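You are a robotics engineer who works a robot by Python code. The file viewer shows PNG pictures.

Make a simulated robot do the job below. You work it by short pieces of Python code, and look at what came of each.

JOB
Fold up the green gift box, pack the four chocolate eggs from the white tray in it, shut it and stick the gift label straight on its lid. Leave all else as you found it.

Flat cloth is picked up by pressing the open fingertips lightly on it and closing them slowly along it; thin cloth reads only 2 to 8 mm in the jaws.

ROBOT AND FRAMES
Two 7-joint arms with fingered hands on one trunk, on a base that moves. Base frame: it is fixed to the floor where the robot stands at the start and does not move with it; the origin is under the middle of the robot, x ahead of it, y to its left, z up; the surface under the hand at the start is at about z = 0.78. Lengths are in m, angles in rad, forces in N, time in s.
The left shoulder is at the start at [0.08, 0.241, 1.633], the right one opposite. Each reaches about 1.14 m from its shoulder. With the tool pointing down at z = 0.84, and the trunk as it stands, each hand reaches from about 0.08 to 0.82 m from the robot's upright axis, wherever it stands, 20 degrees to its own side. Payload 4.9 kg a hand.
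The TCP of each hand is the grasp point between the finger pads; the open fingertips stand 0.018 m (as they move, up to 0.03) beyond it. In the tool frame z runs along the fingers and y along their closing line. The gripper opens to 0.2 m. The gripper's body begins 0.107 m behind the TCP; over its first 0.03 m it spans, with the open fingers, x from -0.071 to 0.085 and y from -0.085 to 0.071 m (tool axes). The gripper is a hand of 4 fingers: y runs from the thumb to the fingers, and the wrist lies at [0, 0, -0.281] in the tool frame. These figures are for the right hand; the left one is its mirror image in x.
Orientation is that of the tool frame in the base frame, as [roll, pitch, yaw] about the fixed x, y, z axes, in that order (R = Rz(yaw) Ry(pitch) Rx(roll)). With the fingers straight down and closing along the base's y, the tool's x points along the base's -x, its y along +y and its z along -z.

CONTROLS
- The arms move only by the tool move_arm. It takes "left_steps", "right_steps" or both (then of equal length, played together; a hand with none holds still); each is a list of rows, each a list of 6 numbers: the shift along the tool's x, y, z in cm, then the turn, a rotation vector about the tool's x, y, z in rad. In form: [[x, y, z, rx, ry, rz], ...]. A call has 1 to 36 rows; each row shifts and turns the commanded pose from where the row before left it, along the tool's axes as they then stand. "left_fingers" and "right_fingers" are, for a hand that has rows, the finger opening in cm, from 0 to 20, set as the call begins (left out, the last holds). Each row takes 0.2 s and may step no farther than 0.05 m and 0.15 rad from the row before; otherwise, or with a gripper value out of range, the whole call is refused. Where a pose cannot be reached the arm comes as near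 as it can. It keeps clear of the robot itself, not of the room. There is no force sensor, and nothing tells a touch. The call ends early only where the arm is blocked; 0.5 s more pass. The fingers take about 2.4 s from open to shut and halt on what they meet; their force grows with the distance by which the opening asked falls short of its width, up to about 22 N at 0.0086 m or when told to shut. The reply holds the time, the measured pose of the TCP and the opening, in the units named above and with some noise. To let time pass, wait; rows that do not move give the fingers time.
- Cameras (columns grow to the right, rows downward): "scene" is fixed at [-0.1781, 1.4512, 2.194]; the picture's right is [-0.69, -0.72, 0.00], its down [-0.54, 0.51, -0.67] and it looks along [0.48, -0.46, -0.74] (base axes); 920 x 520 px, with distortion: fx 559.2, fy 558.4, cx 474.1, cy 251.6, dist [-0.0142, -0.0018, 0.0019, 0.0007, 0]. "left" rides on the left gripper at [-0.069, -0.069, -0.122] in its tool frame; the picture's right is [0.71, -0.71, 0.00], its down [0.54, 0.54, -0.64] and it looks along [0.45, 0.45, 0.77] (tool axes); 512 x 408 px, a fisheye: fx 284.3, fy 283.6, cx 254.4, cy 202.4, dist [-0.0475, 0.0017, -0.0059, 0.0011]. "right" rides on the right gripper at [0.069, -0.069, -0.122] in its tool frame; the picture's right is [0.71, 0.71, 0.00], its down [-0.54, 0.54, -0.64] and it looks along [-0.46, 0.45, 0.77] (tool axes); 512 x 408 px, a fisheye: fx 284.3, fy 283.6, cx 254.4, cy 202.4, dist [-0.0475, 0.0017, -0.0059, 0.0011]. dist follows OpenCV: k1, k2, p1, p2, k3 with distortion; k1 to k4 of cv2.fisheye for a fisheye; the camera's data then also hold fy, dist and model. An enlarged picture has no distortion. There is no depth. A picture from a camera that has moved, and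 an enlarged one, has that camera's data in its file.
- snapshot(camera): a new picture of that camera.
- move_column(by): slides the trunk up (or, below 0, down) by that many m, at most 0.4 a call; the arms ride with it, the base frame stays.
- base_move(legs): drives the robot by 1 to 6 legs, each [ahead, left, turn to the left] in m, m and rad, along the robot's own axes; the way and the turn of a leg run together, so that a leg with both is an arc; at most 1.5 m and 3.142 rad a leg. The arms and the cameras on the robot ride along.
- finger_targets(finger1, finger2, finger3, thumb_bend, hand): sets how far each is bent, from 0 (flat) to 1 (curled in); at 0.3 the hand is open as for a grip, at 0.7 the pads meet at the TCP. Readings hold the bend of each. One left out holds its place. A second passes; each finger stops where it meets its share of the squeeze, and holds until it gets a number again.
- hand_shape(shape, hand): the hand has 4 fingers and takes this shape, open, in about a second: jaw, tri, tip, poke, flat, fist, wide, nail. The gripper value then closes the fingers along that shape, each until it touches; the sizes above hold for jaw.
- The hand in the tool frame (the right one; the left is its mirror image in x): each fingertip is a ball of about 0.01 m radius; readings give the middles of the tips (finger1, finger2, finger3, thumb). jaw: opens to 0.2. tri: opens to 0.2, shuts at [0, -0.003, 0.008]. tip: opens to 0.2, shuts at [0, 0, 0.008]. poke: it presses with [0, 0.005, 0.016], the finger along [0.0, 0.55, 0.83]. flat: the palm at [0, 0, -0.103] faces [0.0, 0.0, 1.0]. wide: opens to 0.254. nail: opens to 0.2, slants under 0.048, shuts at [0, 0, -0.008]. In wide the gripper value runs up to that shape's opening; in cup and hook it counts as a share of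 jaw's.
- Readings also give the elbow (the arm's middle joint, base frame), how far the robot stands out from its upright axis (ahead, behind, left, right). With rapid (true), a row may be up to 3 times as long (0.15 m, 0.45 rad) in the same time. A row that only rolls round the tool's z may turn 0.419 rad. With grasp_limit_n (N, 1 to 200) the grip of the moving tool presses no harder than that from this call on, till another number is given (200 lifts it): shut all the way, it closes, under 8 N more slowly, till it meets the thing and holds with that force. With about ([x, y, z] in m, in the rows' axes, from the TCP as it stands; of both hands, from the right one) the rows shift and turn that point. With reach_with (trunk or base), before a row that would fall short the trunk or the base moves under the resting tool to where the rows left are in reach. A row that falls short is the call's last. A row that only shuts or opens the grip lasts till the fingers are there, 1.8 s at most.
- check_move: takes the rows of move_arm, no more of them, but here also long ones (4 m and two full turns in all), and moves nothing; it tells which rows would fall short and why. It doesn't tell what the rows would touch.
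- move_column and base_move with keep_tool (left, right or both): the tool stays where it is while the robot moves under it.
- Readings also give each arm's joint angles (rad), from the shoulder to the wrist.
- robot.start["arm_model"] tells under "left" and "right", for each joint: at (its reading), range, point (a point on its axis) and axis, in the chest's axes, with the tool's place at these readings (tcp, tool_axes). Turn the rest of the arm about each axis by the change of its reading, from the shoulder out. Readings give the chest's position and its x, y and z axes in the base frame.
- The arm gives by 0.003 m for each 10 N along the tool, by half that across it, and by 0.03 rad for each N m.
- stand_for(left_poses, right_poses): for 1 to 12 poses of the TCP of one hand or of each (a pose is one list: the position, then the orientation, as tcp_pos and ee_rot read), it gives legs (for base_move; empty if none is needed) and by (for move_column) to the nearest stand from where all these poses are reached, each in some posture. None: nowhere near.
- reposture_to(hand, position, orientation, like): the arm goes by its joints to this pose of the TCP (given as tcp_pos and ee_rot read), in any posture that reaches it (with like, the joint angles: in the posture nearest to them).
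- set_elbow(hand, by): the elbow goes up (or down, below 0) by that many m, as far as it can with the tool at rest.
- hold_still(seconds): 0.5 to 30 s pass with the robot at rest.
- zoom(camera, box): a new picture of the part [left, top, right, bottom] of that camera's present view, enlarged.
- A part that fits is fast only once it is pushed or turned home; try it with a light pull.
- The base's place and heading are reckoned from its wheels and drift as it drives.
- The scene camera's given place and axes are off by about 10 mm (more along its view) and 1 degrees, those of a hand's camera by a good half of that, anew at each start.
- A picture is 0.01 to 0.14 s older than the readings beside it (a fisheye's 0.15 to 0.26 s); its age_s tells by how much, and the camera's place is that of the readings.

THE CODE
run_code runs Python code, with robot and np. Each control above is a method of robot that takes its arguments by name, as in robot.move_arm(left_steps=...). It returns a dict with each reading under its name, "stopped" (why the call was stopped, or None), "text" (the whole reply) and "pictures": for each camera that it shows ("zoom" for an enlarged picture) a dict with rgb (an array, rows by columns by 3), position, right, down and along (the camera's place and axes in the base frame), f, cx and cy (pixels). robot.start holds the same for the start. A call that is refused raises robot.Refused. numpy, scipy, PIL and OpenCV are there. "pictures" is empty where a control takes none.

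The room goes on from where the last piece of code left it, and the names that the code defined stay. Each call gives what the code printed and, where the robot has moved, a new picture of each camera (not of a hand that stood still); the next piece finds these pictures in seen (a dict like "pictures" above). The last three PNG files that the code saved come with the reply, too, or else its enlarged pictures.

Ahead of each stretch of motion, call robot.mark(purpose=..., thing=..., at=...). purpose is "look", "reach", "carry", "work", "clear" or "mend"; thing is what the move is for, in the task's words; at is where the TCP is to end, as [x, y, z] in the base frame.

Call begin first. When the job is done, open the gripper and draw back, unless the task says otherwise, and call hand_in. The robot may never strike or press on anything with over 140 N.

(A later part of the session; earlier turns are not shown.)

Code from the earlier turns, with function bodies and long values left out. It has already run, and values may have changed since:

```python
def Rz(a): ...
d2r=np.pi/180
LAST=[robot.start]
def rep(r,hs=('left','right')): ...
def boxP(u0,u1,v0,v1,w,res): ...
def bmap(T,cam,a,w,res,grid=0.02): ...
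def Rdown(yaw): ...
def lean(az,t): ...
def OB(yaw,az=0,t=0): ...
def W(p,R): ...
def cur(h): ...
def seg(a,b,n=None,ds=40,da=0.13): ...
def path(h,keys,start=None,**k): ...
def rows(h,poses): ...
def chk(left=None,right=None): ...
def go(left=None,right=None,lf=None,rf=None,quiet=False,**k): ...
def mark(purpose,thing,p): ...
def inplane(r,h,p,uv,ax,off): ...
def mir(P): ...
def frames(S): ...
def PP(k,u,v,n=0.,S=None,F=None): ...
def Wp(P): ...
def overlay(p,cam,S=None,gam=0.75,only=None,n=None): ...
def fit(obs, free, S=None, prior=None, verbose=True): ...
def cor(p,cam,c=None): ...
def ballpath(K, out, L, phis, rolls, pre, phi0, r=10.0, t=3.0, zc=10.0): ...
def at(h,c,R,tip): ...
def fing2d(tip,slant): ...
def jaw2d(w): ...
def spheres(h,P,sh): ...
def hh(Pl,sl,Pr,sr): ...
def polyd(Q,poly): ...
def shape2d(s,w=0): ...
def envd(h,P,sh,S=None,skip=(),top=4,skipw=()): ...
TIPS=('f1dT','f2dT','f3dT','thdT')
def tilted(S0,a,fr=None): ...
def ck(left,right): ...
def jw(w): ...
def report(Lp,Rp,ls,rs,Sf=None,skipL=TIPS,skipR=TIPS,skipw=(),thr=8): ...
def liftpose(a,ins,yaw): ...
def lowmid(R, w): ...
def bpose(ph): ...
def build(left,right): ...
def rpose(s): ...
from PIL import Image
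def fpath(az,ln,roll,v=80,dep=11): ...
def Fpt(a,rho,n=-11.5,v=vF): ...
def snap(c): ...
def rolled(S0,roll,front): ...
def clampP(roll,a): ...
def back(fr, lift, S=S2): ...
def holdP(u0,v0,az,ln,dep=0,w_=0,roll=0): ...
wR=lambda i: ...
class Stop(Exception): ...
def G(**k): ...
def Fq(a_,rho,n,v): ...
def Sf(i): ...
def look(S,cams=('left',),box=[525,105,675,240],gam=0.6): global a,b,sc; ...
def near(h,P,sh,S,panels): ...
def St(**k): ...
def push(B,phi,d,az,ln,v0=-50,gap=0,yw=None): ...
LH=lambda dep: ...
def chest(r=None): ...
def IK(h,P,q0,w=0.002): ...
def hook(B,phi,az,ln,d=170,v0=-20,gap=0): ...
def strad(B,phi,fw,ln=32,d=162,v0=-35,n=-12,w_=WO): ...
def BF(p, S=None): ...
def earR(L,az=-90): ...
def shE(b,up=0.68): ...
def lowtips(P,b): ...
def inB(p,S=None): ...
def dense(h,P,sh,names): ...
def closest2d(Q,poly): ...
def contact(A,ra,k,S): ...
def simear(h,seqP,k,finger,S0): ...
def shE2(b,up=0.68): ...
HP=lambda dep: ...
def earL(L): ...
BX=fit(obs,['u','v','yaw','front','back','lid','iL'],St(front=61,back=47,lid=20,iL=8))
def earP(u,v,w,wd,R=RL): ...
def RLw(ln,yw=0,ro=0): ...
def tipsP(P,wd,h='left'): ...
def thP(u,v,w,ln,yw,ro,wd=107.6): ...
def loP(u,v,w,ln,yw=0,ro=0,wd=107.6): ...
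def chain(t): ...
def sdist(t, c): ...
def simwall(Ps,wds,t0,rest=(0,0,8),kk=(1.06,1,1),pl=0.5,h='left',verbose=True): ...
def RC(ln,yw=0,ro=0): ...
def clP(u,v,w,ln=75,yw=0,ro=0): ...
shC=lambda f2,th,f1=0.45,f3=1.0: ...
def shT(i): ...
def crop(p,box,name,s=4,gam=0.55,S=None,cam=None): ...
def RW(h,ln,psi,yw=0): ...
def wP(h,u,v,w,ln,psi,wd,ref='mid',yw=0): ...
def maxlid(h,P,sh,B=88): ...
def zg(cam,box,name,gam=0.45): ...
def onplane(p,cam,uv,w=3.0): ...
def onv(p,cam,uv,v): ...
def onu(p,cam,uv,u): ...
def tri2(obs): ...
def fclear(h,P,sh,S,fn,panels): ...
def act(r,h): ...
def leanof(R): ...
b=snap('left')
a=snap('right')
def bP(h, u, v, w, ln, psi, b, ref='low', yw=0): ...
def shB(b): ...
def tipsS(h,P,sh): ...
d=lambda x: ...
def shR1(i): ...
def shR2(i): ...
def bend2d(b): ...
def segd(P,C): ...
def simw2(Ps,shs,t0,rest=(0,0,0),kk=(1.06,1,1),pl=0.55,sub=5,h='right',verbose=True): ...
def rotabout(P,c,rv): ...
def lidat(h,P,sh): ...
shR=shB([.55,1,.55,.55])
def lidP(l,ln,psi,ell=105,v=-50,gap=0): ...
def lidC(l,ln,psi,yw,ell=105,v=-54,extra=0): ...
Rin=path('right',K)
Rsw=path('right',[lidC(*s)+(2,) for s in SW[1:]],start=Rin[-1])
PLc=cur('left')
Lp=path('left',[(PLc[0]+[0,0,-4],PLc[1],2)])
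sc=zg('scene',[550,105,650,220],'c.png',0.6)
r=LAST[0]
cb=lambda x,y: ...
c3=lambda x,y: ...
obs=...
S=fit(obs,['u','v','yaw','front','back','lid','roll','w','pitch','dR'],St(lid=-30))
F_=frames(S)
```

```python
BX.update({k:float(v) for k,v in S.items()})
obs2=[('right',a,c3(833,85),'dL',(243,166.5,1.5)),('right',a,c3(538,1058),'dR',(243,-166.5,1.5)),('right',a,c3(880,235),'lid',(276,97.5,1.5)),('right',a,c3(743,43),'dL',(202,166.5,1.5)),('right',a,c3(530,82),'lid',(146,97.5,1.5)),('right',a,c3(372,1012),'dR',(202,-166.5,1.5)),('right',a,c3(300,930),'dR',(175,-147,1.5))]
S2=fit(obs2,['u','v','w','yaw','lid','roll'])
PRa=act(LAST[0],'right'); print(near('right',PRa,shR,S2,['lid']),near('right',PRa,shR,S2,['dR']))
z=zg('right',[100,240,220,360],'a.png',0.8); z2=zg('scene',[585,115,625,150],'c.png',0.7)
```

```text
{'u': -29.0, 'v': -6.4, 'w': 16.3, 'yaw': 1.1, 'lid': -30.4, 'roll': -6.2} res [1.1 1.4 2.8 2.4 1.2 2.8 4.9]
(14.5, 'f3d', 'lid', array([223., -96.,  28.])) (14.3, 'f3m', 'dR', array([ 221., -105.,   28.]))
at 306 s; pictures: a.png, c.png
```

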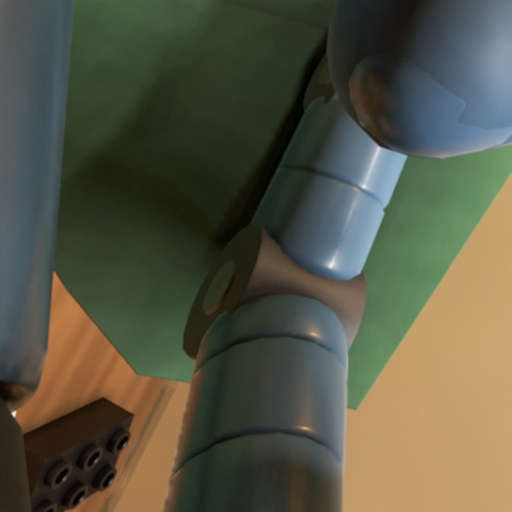

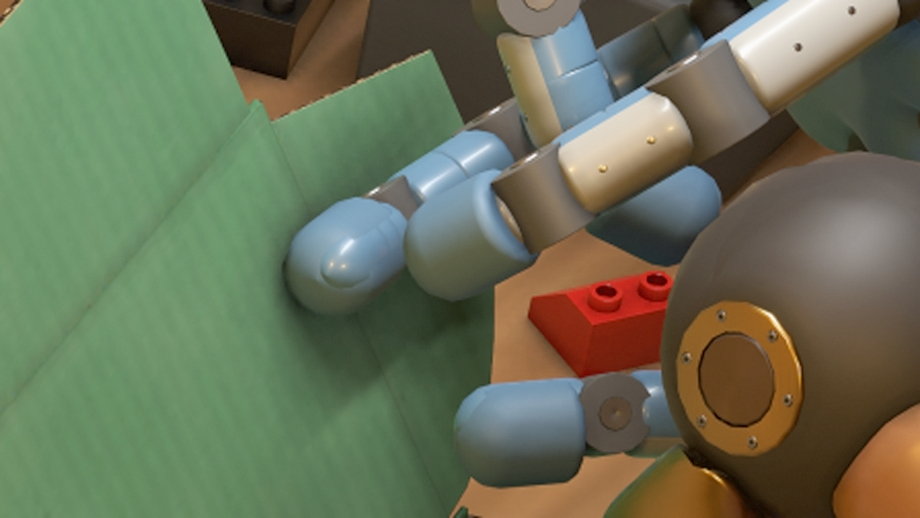

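```python
PL=act(LAST[0],'left'); shL=shB([.74,1,.64,.6]); qR=LAST[0]['right_joint angles']
SW=[(-45,58,5,-34,102,-74),(-70,50,12,-34,102,-74)]
for s in SW:
    l=s[0]; P=lidC(*s); print(l,inB(P[0]).round(0),near('right',P,shR,St(lid=l),['lid'])[1:],envd('right',P,shR,St(lid=l),(),3),hh(PL,shL,P,shR),IK('right',P,qR)[:2])
Rsw=path('right',[lidC(*s)+(3,) for s in SW]); print(inB(cur('right')[0]))
print(ck(None,Rsw))
for l in (-50,-70,-80): print([PP('dL',*q,S=St(lid=l)).round(0) for q in ((243,166.5),(202,166.5))])
```

```text
-45 [118. -26. 205.] ('f3d', 'lid', array([245., -84.,  14.])) [(0.1, 'f3d', 'lid'), (1.2, 'f3d', 'dR'), (21.1, 'f3d', 'tuck')] (72.8, 'palm', 'thm') (array([ 1.17, -0.16, -1.16,  1.98,  0.66, -1.3 , -0.25]), np.float64(0.0))
-70 [144. -25. 162.] ('f3dT', 'lid', array([246., -74.,  12.])) [(0.0, 'f3dT', 'lid'), (2.6, 'f3d', 'dR'), (20.3, 'thm', 'back')] (61.6, 'palm', 'cam') (array([ 1.01, -0.03, -1.16,  1.9 ,  0.5 , -1.17, -0.15]), np.float64(0.0))
[ 76.48213185 -37.39872955 220.14722259]
every row is in reach
[array([124., 178., 128.]), array([ 90., 176., 105.])]
[array([139., 174.,  97.]), array([ 99., 173.,  87.])]
[array([142., 172.,  81.]), array([101., 172.,  77.])]
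at 306 s; pictures: scene
```

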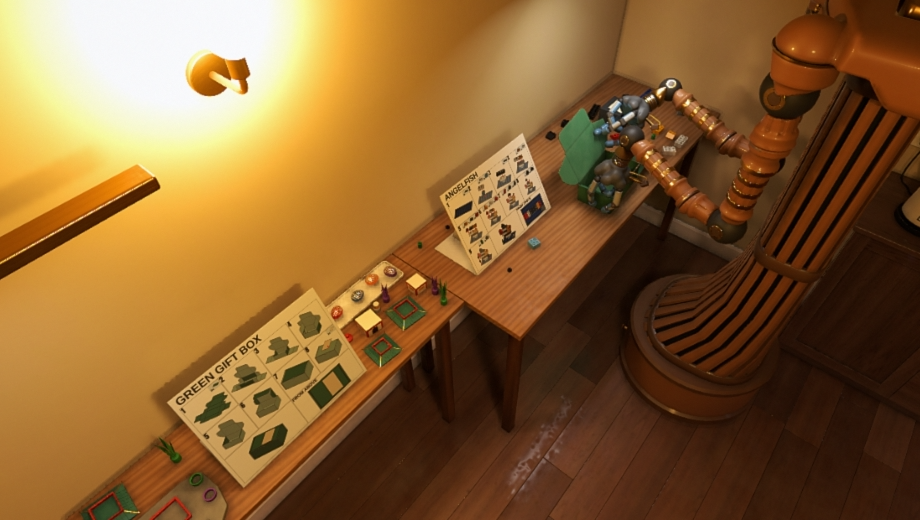

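```python
r=G(right=Rsw); rep(r,('left',))
look(St(lid=-72),('left','right'),box=[530,95,680,230])
```

```text
t 307.4 stopped None base [0.1673, -0.1552, 0.238] chest z 1.4736
  right tcpB [113.8 -27.7 160.2] err [ 1.5  0.4 -1.4] [ 1. -1. -2.] w 0.0519 fingers [0.55, 1.0, 0.57, 0.55]
    tipsB [[99.5, 16.1, 173.0], [63.2, -61.1, 178.0], [132.3, -59.6, 134.7], [83.3, -24.9, 123.2]] q [1.197, -0.07, -1.319, 1.906, 0.489, -1.183, -0.194]
t 307.4 stopped None base [0.1673, -0.1552, 0.238] chest z 1.4736
  left tcpB [-45.4  99.8  35.3] err [ 1.9  0.  -0.3] [13. -2. 13.] w 0.0276 fingers [0.75, 1.0, 0.64, 0.6]
    tipsB [[-43.7, 97.5, 35.9], [-77.7, 107.5, 92.4], [-32.2, 121.0, 29.3], [-74.4, 123.0, 24.5]] q [-0.363, -0.089, -0.023, 1.915, -0.185, -1.712, -0.278]
at 307 s; pictures: scene, right, o1.png, o3.png, o2.png
```

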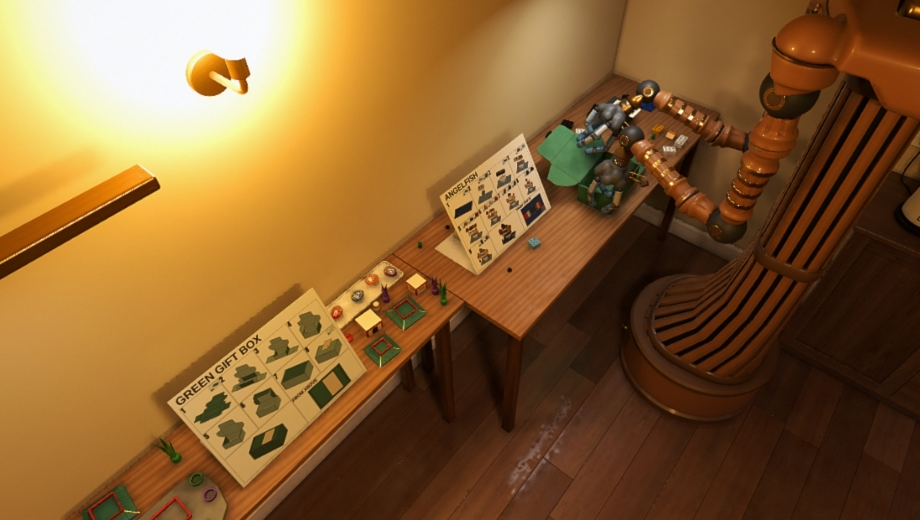

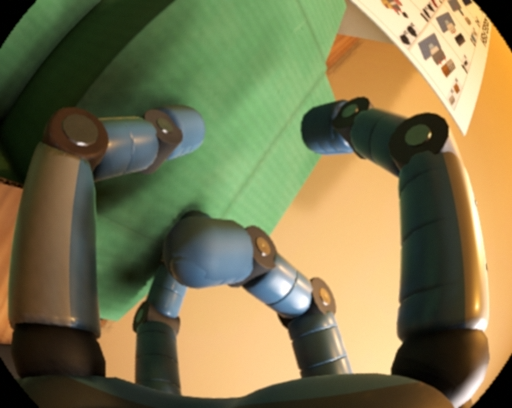

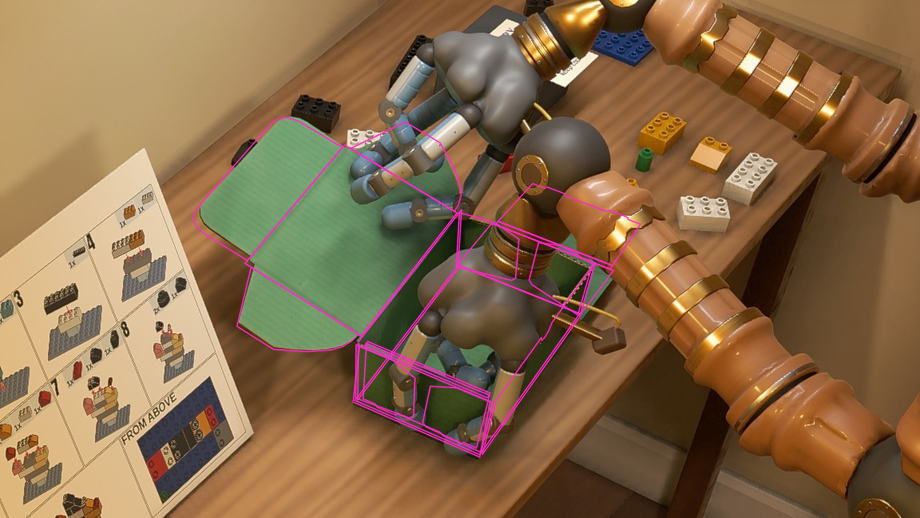

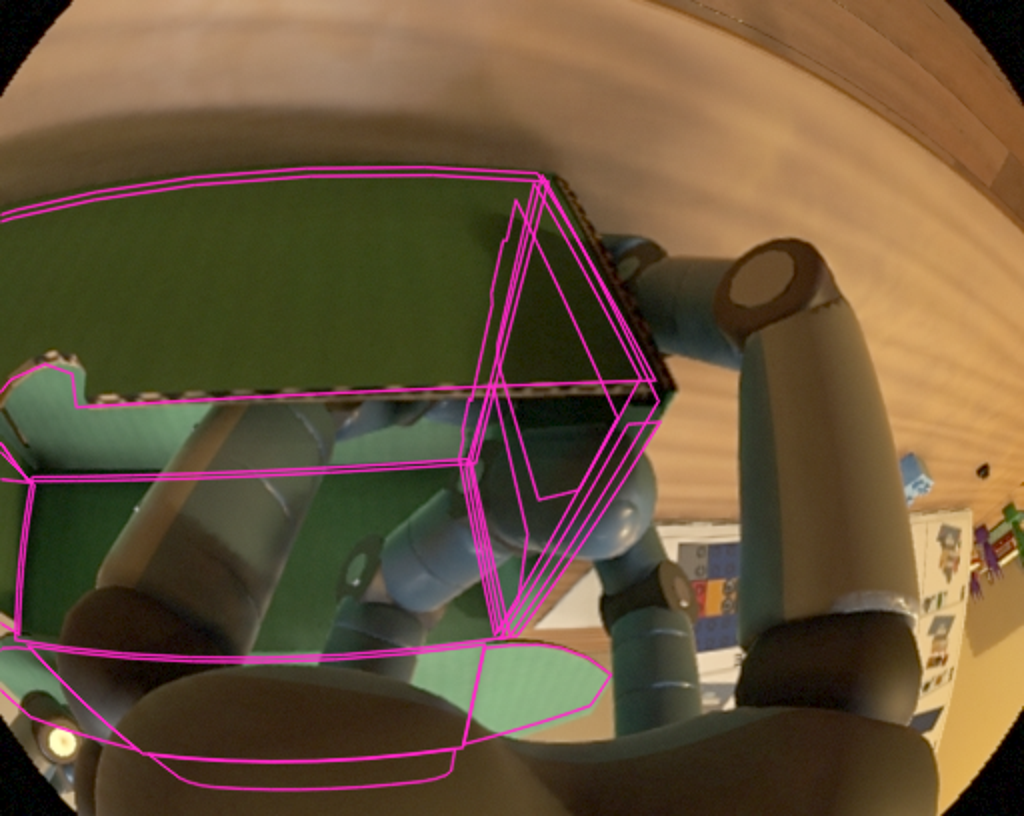

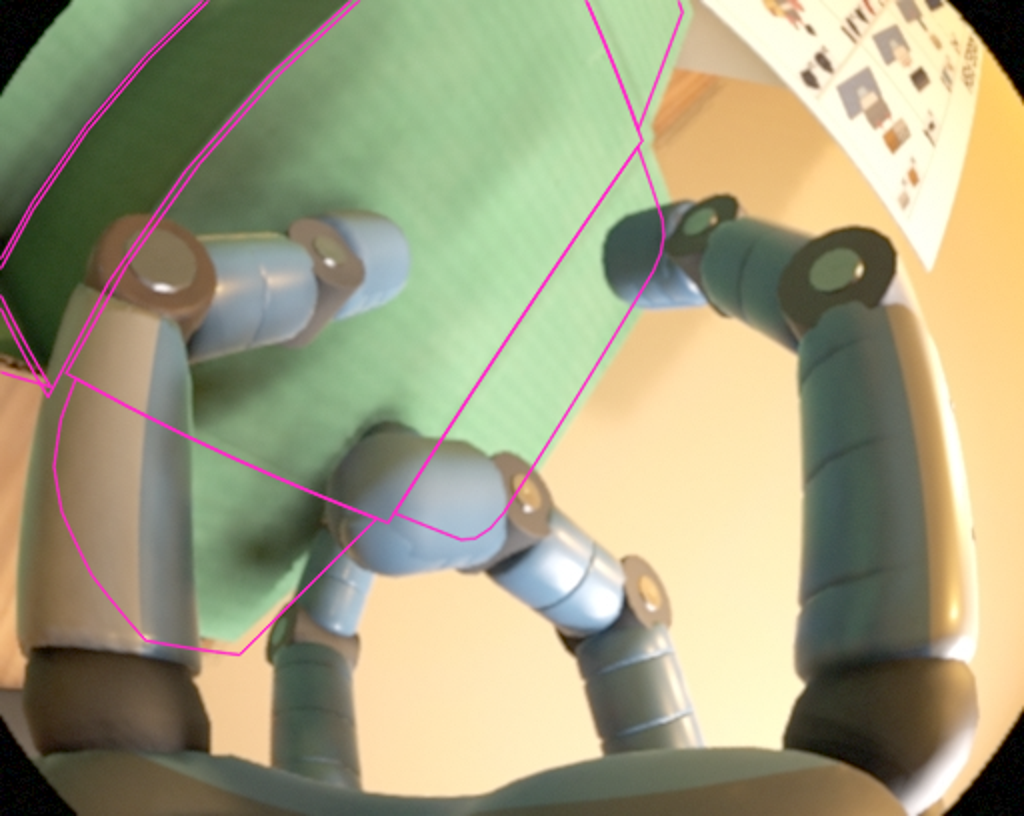

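```python
qR=LAST[0]['right_joint angles']
BXF=dict(BX); 
PRE=bP('right',0,-298,52,72,8,.55,yw=-10)
print(IK('right',PRE,qR),envd('right',PRE,shR,St(lid=-5,oR=-5),(),4))
for v,w in ((-241,44),(-241,48),(-250,46)):
    P=bP('right',0,v,w,72,8,.55,yw=-8); print(IK('right',P,qR)[:2],envd('right',P,shR,St(lid=-5,oR=20),(),3,('oR','iR','sR')))
K=[lidC(-45,58,5,-34,100,-74,6)+(2,),lidC(-12,68,4,-30,95,-78,10)+(3,),bP('right',-28,-175,150,72,6,.55,yw=-20)+(3,),bP('right',-8,-275,100,72,8,.55,yw=-12)+(3,),PRE+(2,)]
Rp=path('right',K)
report(None,Rp,shL,shR,Sf=lambda i:St(lid=max(-5,-60+14*i) if False else min(0,-62+13*i),oR=-5),skipR=(),thr=12)
print(ck(None,Rp))
```

```text
(array([ 1.57,  0.1 , -0.99,  1.41,  1.3 , -1.87, -1.14]), np.float64(0.0), np.float64(0.0), array([-440., -330.,  253.])) [(0.1, 'thp', 'BRICK'), (14.5, 'thdT', 'iR'), (26.1, 'thp', 'table'), (57.4, 'f3p', 'DISP')]
(array([ 1.54,  0.02, -0.99,  1.45,  1.22, -1.86, -1.15]), np.float64(0.0)) [(8.1, 'f3p', 'BRICK'), (18.1, 'thp', 'table'), (78.2, 'f3p', 'DISP')]
(array([ 1.54,  0.01, -0.99,  1.46,  1.22, -1.87, -1.14]), np.float64(0.0)) [(12.1, 'f3p', 'BRICK'), (22.1, 'thp', 'table'), (78.2, 'f3p', 'DISP')]
(array([ 1.54,  0.03, -1.  ,  1.45,  1.24, -1.86, -1.14]), np.float64(0.0)) [(8.8, 'thp', 'BRICK'), (20.1, 'thp', 'table'), (73.5, 'f3p', 'DISP')]
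0 [('R', 10.0, 'f3d', 'lid'), ('R', 11.3, 'f3d', 'dR')]
2 [('R', 8.7, 'f3d', 'lid'), ('R', 9.1, 'f3d', 'dR')]
3 [('R', 7.4, 'f3d', 'lid'), ('R', 7.5, 'f3d', 'dR')]
4 [('R', 6.8, 'f3d', 'lid'), ('R', 6.9, 'f3d', 'dR')]
12 [('R', 0.1, 'thp', 'BRICK')]
rows 13
every row is in reach
at 307 s; pictures: scene
```

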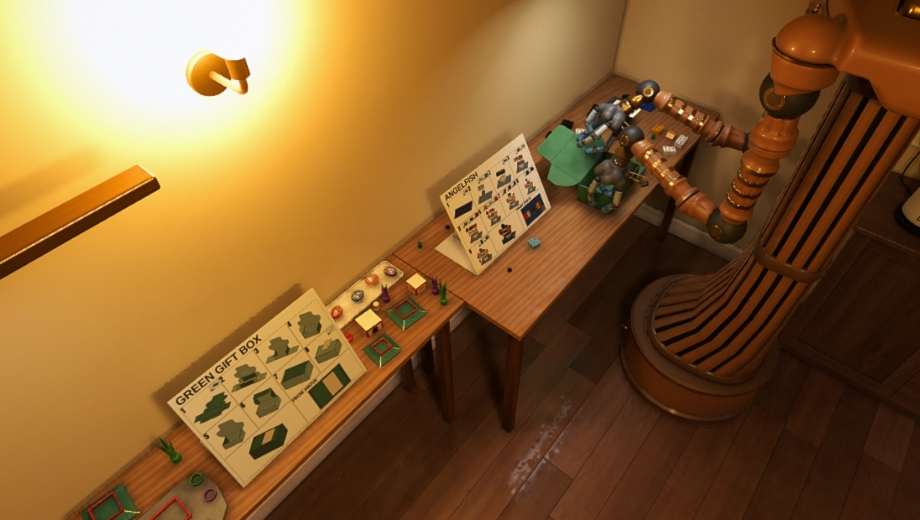

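```python
PRE=bP('right',0,-297,62,72,8,.55,yw=-10)
K[-2]=bP('right',-8,-275,108,72,8,.55,yw=-12)+(3,); K[-1]=PRE+(2,)
Rp=path('right',K)
PLc=cur('left'); piv=BF((0,108,0)); ax=Rz(BX['yaw']*d2r)@np.array([1.,0,0])
Lp=[PLc]*12+[rotabout(PLc,piv,-ax*x*d2r) for x in (2,4,6,8)]
print(envd('right',PRE,shR,St(lid=-5,oR=-5),(),2),ck(Lp,Rp+[PRE]*3))
assert envd('right',PRE,shR,St(lid=-5,oR=-5),(),2)[0][0]>8
mark('reach','right side wall of the gift box',PRE[0])
r=G(left=Lp,right=Rp+[PRE]*3)
look(St(lid=-10,roll=-15,w=28,v=3,oR=-5),('left','right'),box=[530,95,680,230])
```

```text
[(10.1, 'thp', 'BRICK'), (20.3, 'thdT', 'iR')] every row is in reach
t 311.7 stopped None base [0.1673, -0.1553, 0.238] chest z 1.4727
  left tcpB [-46.7 104.1  33.3] err [ 0.5 -0.7 -2.9] [ 5. -3.  4.] w 0.0387 fingers [0.75, 1.0, 0.64, 0.52]
    tipsB [[-43.3, 101.9, 35.7], [-76.2, 120.9, 87.9], [-31.2, 123.9, 24.8], [-84.6, 132.6, 21.6]] q [-0.312, -0.12, 0.026, 1.953, -0.024, -1.662, -0.344]
  right tcpB [ -36.8 -295.3   93.9] err [ 2.7 -0.5 -2.2] [-2. -0. -2.] w 0.0519 fingers [0.55, 1.0, 0.55, 0.55]
    tipsB [[-69.8, -270.3, 118.0], [-65.9, -351.3, 91.0], [-0.9, -305.3, 64.4], [-65.5, -292.6, 55.4]] q [1.148, 0.059, -0.515, 1.454, 1.239, -1.925, -1.129]
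at 312 s; pictures: scene, right, left, o1.png, o3.png, o2.png
```

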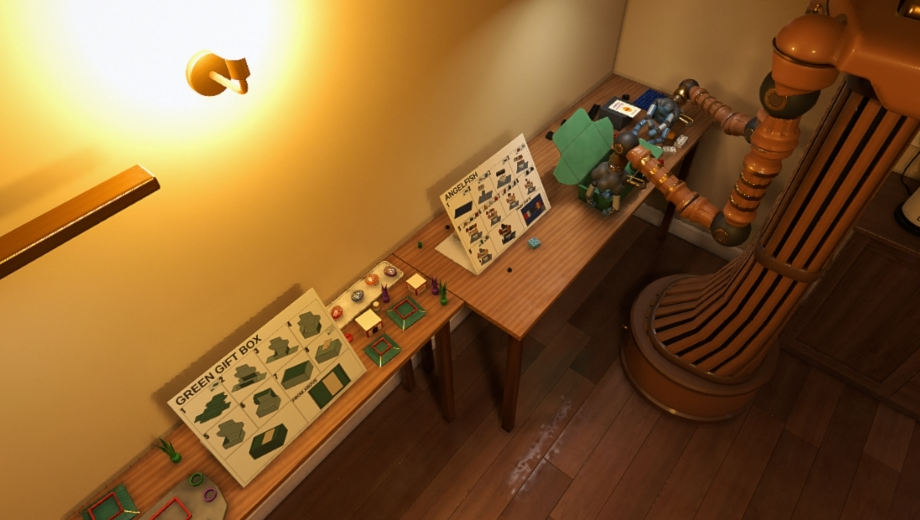

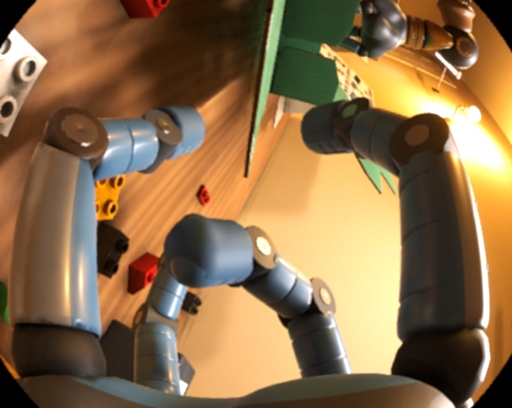

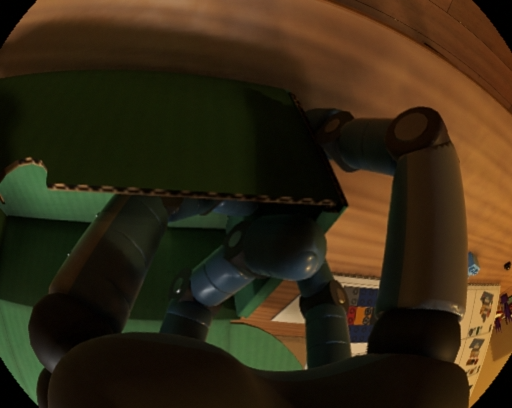

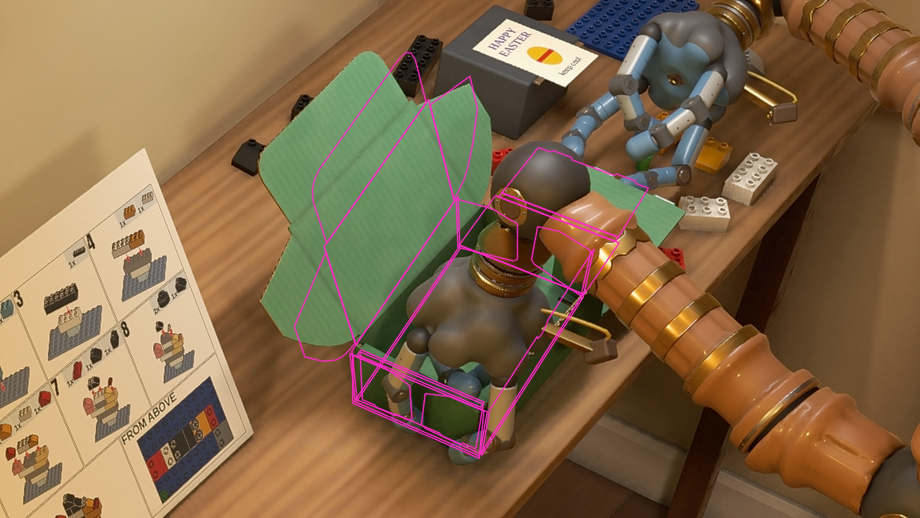

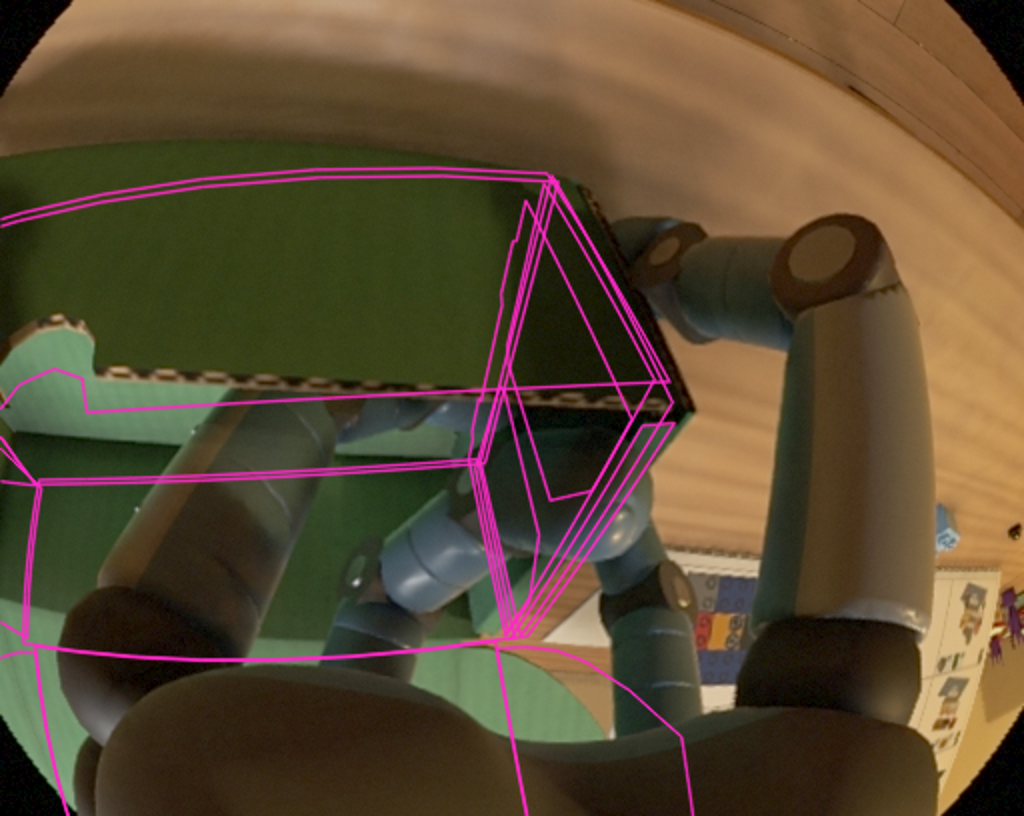

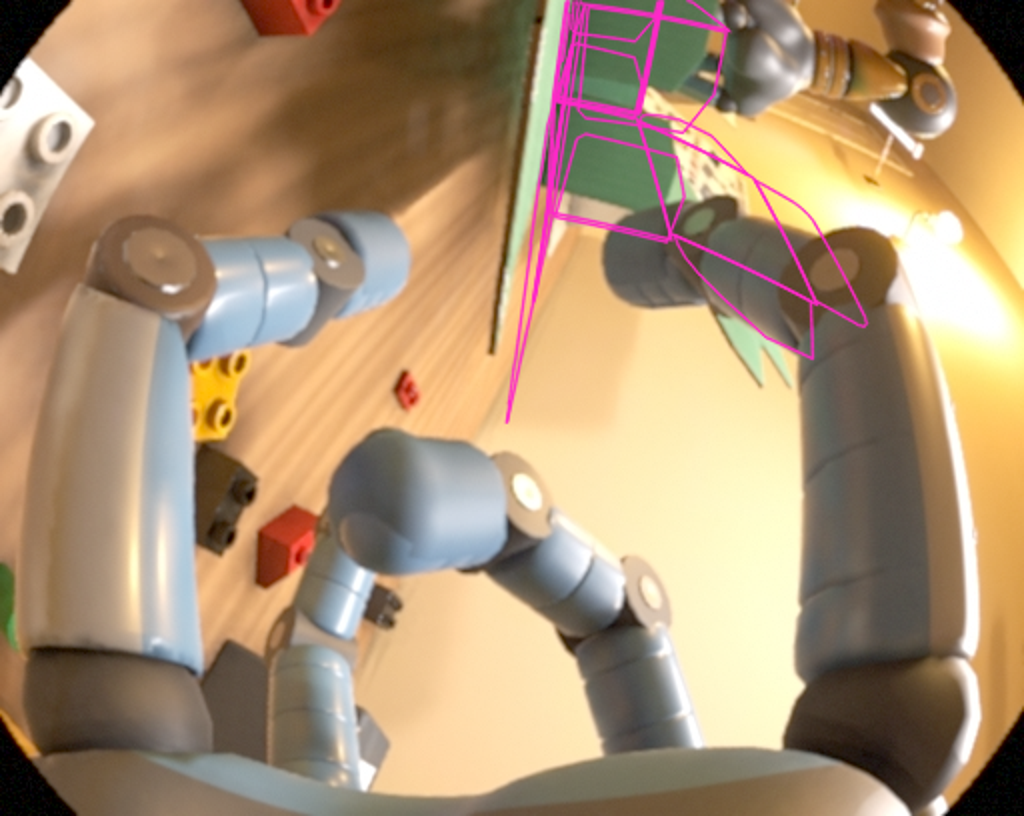

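```python
sc=zg('scene',[550,100,680,220],'c.png',0.6)
Image.fromarray((255*(b['rgb']/255.)**0.5).astype(np.uint8)).crop((0,50,400,380)).resize((1200,990),Image.LANCZOS).save('b.png')
Image.fromarray((255*(a['rgb']/255.)**0.7).astype(np.uint8)).crop((200,0,420,220)).resize((880,880),Image.LANCZOS).save('a.png')
```

```text
at 312 s; pictures: c.png, b.png, a.png
```

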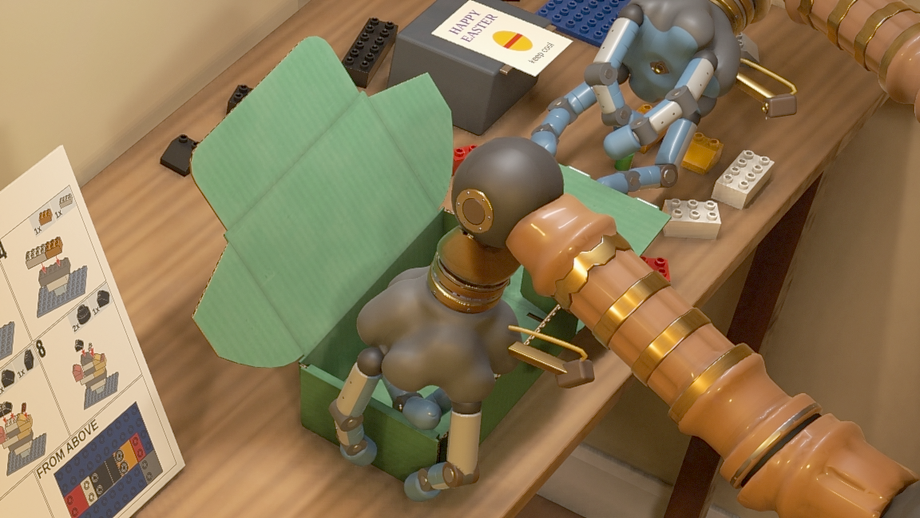

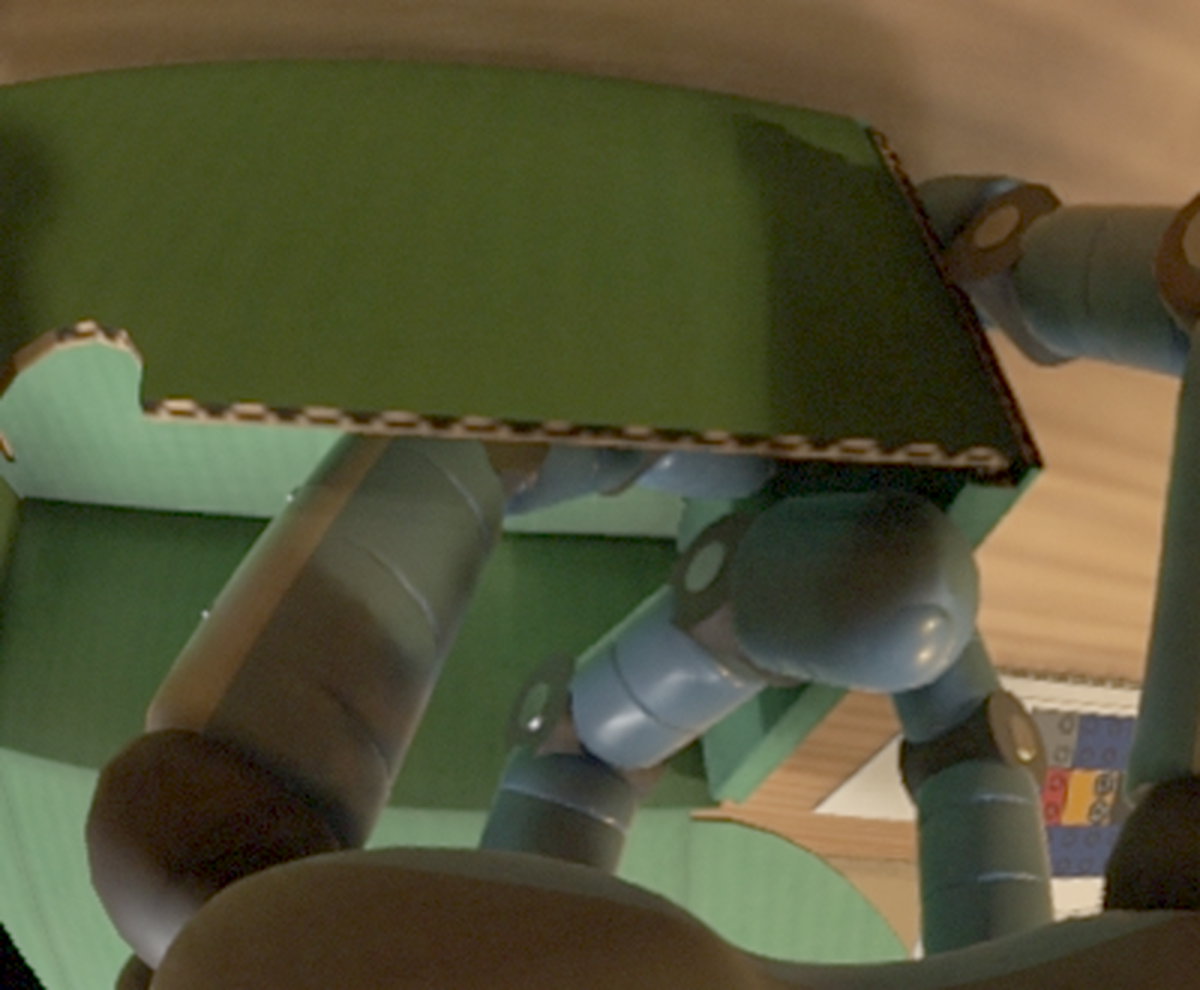

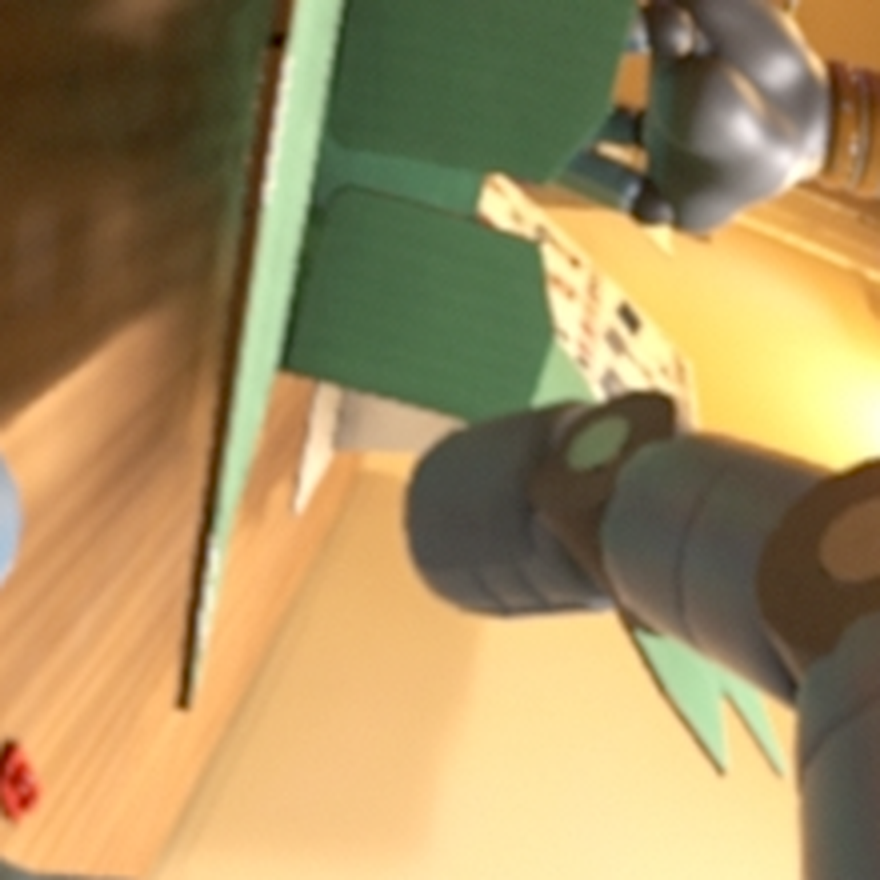

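```python
c4=lambda x,y:(200+x/4-3/8,y/4-3/8)
obs=[('scene',sc,(301,423),'oL',(67.5,108,-1.5)),('scene',sc,(301,364),'oL',(67.5,186.5,-1.5)),('scene',sc,(670,217),'iR',(-60.5,-269,0)),('scene',sc,(443,210),'back',(144.5,-105,0)),
('scene',sc,(193,316),'dL',(243,166.5,0)),('scene',sc,(219,355),'dL',(202,166.5,0)),('scene',sc,(428,73),'dR',(243,-166.5,0)),('scene',sc,(225,235),'lid',(276,97.5,0)),
('left',b,cb(873,125),'oL',(-67.5,108,-1.5)),('left',b,cb(1042,465),'oL',(-67.5,186.5,-1.5)),('left',b,cb(745,800),'oL',(67.5,186.5,-1.5)),('left',b,cb(22,497),'base',(65,-104,1.5)),('left',b,cb(143,408),'front',(-143.5,11,0)),
('right',a,c4(186,708),'iR',(60.5,-269,0)),('right',a,c4(723,773),'dR',(243,-166.5,0)),('right',a,c4(281,372),'base',(67,-107,1.5)),('right',a,c4(540,243),'eBR',(126,-167,0)),('right',a,c4(555,182),'eFR',(-126,-167,0))]
S=fit(obs,['u','v','yaw','front','back','lid','roll','w','pitch','oR','eFR','eBR'],St(lid=-30,roll=-14,w=26,yaw=-6,u=-42))
look(S,('left','right'),box=[530,95,680,230])
F_=frames(S); print([PP('base',*q,-1.5,F=F_).round(1) for q in ((-67,109),(67,109),(-67,-108),(67,-108))]); print([PP('iR',*q,-1.5,F=F_).round(1) for q in ((-60,-269),(60,-269))])
```

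```text
{'u': -43.3, 'v': 1.5, 'yaw': -7.5, 'front': 88.7, 'back': 86.8, 'lid': -37.8, 'roll': -12.3, 'w': 23.3, 'pitch': -0.3, 'oR': -0.7, 'eFR': 68.4, 'eBR': 75.2} res [1.3 2.4 1.2 2.6 1.1 1.5 0.7 2.7 1.1 1.2 1.9 1.1 0.7 0.5 2.  2.  0.7 1.6]
[array([-95.7, 115.5,  -0.3]), array([37.1, 98. ,  0.4]), array([-123.7,  -94.6,   46. ]), array([   9.2, -112.2,   46.7])]
[array([-137.5, -251.8,   78.7]), array([ -18.5, -267.5,   79.3])]
at 312 s; pictures: o1.png, o3.png, o2.png
```

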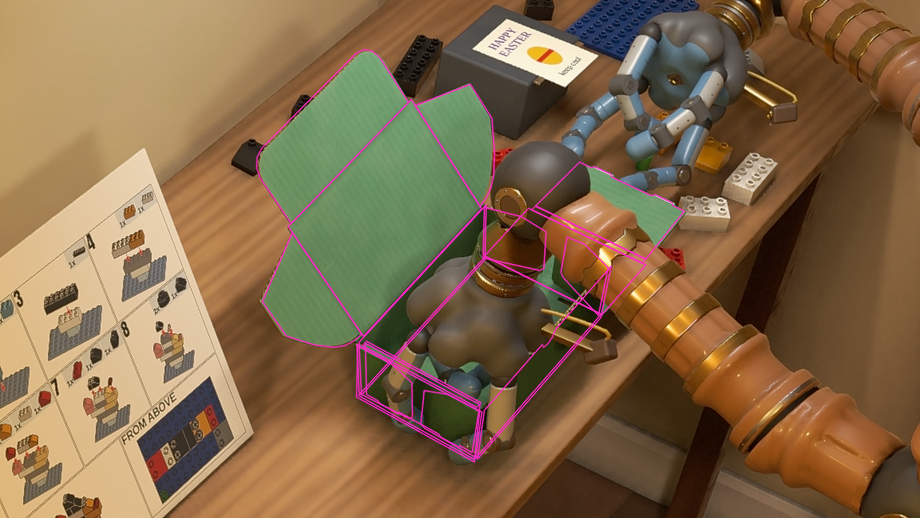

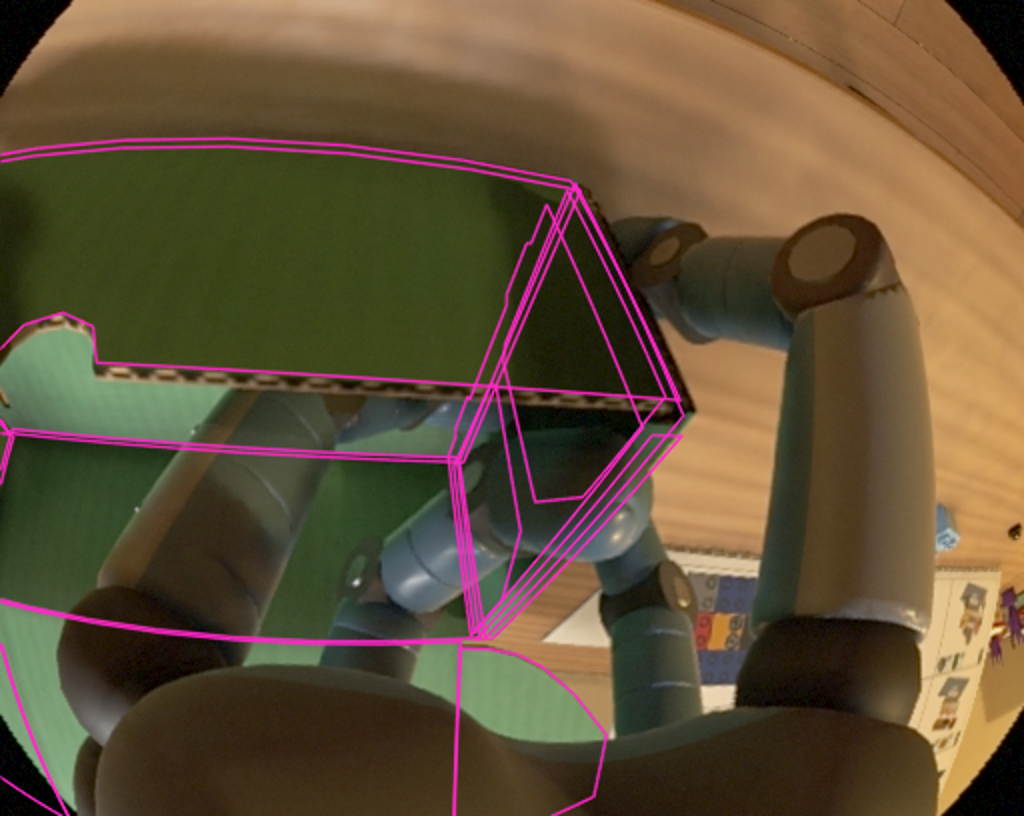

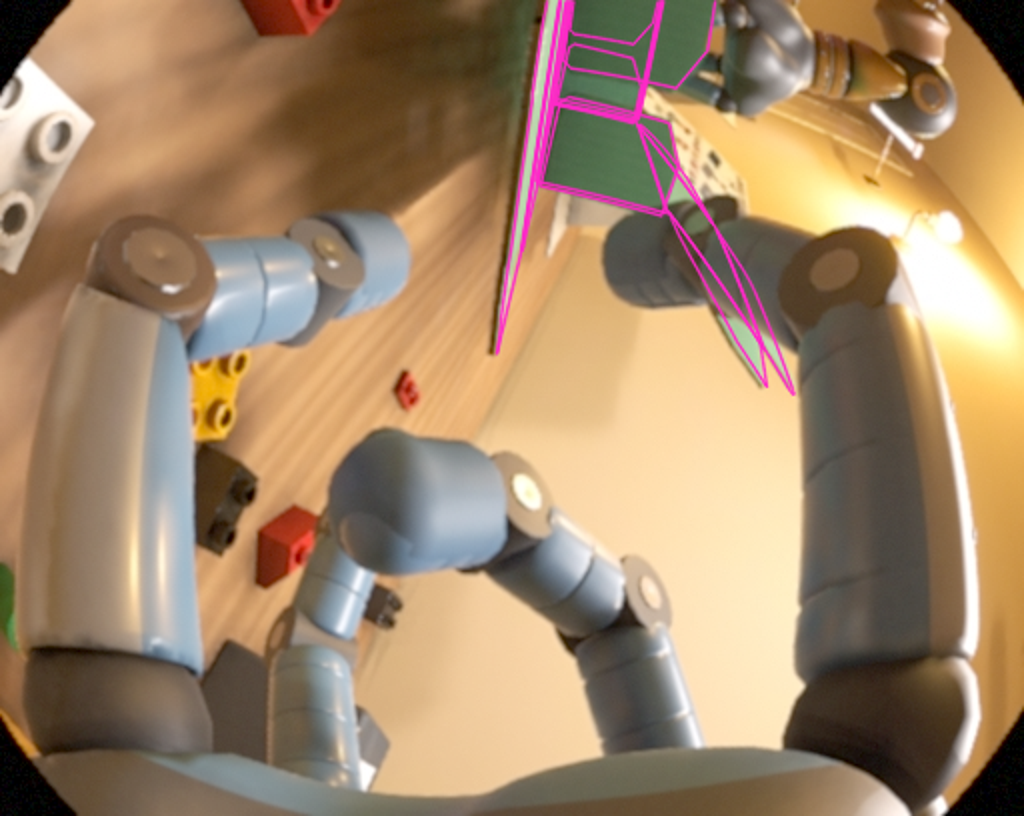

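```python
BX.update({k:float(v) for k,v in S.items()}); BX.update(eFR=76,eBR=82)
r=LAST[0]; qR=r['right_joint angles']; qL=r['left_joint angles']; PL=act(r,'left')
U0=bP('right',0,-282,60,73,8,.55,yw=-4); U1=bP('right',0,-250,55,74,8,.55,yw=-4); U2=bP('right',0,-229,57,75,8,.55,yw=-3)
Rp=path('right',[U0+(2,),U1+(1,),U2+(2,)])
report(None,Rp,shL,shR,skipR=(),thr=12); print(ck(None,Rp)); print(tipsS('right',U2,shR))
print('open',envd('left',PL,shB([.63,1,.55,.5]),BX,(),5))
SF=St(roll=0,w=0,pitch=0,v=-1,oR=25)
for v,ln,psi in ((40,0,12),(36,3,12),(36,0,8),(30,5,10)):
    P=at('left',BF((4,v,13),SF),RW('left',ln,psi),np.array([0,0,8.])); print(v,ln,psi,envd('left',P,jw(0),SF,TIPS,4),IK('left',P,qL)[:2])
```

```text
0 [('R', 8.5, 'thp', 'BRICK')]
1 [('R', 7.0, 'thp', 'BRICK')]
2 [('R', 3.8, 'thm', 'BRICK'), ('R', 6.3, 'f3dT', 'iR')]
3 [('R', 3.2, 'f3dT', 'iR'), ('R', 3.9, 'thm', 'BRICK')]
4 [('R', 0.0, 'f3dT', 'iR'), ('R', 2.0, 'thp', 'BRICK')]
rows 5
every row is in reach
[[ -41. -209.  117.]
 [ -26. -286.   85.]
 [  33. -231.   62.]
 [ -33. -227.   52.]]
open [(-7.0, 'f2d', 'iL'), (-5.8, 'f2dT', 'sL'), (-3.8, 'f1p', 'front'), (-2.8, 'f2d', 'eFL'), (-0.7, 'f2dT', 'oL')]
40 0 12 [(1.0, 'f1dT', 'table'), (2.0, 'f1d', 'base'), (6.8, 'thp', 'front'), (10.8, 'thp', 'iL')] (array([-0.39, -0.07, -0.04,  1.86, -0.06, -1.59, -0.51]), np.float64(0.0))
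36 3 12 [(0.7, 'thdT', 'table'), (1.3, 'thd', 'base'), (5.9, 'thp', 'front'), (10.3, 'thp', 'iL')] (array([-0.37, -0.07, -0.03,  1.86, -0.  , -1.58, -0.53]), np.float64(0.0))
36 0 8 [(1.5, 'f1dT', 'table'), (2.9, 'f1d', 'base'), (11.9, 'thp', 'front'), (14.8, 'thp', 'iL')] (array([-0.38, -0.02, -0.04,  1.82, -0.04, -1.66, -0.51]), np.float64(0.0))
30 5 10 [(0.7, 'thdT', 'table'), (1.4, 'thd', 'base'), (8.7, 'thp', 'front'), (13.3, 'thp', 'iL')] (array([-0.37, -0.05, -0.02,  1.85,  0.04, -1.6 , -0.54]), np.float64(0.0))
at 312 s; pictures: scene
```

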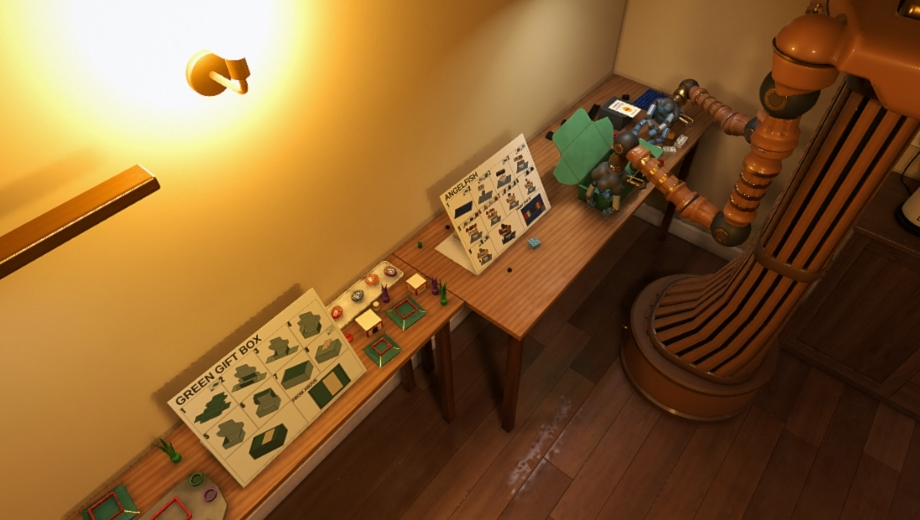

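```python
U0=bP('right',6,-283,61,73,4,.55,yw=-5); U1=bP('right',5,-252,60,73,1,.55,yw=-5); U2=bP('right',4,-229,61,73,1,.55,yw=-4)
Rp=path('right',[U0+(2,),U1+(1,),U2+(2,)])
report(None,Rp,shL,shR,skipR=(),thr=14); c=ck(None,Rp); print(c); print(tipsS('right',U2,shR),IK('right',U2,qR)[:2],IK('right',U0,qR)[:2])
mb=min(e[0] for P in Rp for e in envd('right',P,shR,BX,(),20) if e[2]=='BRICK'); print(mb)
if mb>7 and 'every row' in c:
    mark('reach','right side wall of the gift box',U2[0])
    r=G(right=Rp); rep(r,('left',)); look(BX,('right',),box=[530,95,680,230])
```

```text
0 [('R', 10.9, 'thp', 'BRICK')]
1 [('R', 11.9, 'thp', 'BRICK')]
2 [('R', 5.6, 'thdT', 'iR')]
3 [('R', 2.9, 'thdT', 'iR')]
4 [('R', 0.1, 'thdT', 'iR')]
rows 5
every row is in reach
[[ -29. -207.  125.]
 [ -19. -284.   94.]
 [  38. -231.   62.]
 [ -30. -227.   60.]] (array([ 1.14, -0.09, -0.51,  1.58,  1.18, -1.94, -1.  ]), np.float64(0.0)) (array([ 1.18, -0.04, -0.47,  1.54,  1.19, -1.99, -1.07]), np.float64(0.0))
10.9
t 313.2 stopped None base [0.1673, -0.1553, 0.238] chest z 1.4727
  right tcpB [ -69.2 -224.1   95.1] err [ 0.2 -0.2 -0.4] [-1.  2. -6.] w 0.0519 fingers [0.55, 1.0, 0.55, 0.55]
    tipsB [[-98.6, -199.7, 123.9], [-99.5, -279.5, 93.3], [-37.2, -233.3, 61.2], [-102.2, -219.3, 60.4]] q [1.129, -0.096, -0.499, 1.59, 1.175, -1.944, -0.998]
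t 313.2 stopped None base [0.1673, -0.1553, 0.238] chest z 1.4727
  left tcpB [-46.5 104.2  33.3] err [ 0.7 -0.6 -2.9] [ 4. -2.  1.] w 0.039 fingers [0.75, 1.0, 0.64, 0.51]
    tipsB [[-43.7, 102.0, 36.0], [-79.7, 121.2, 87.9], [-32.7, 123.0, 26.1], [-84.3, 132.7, 21.6]] q [-0.312, -0.119, 0.026, 1.951, -0.024, -1.663, -0.344]
at 313 s; pictures: scene, right, sc.png, o1.png, o2.png
```

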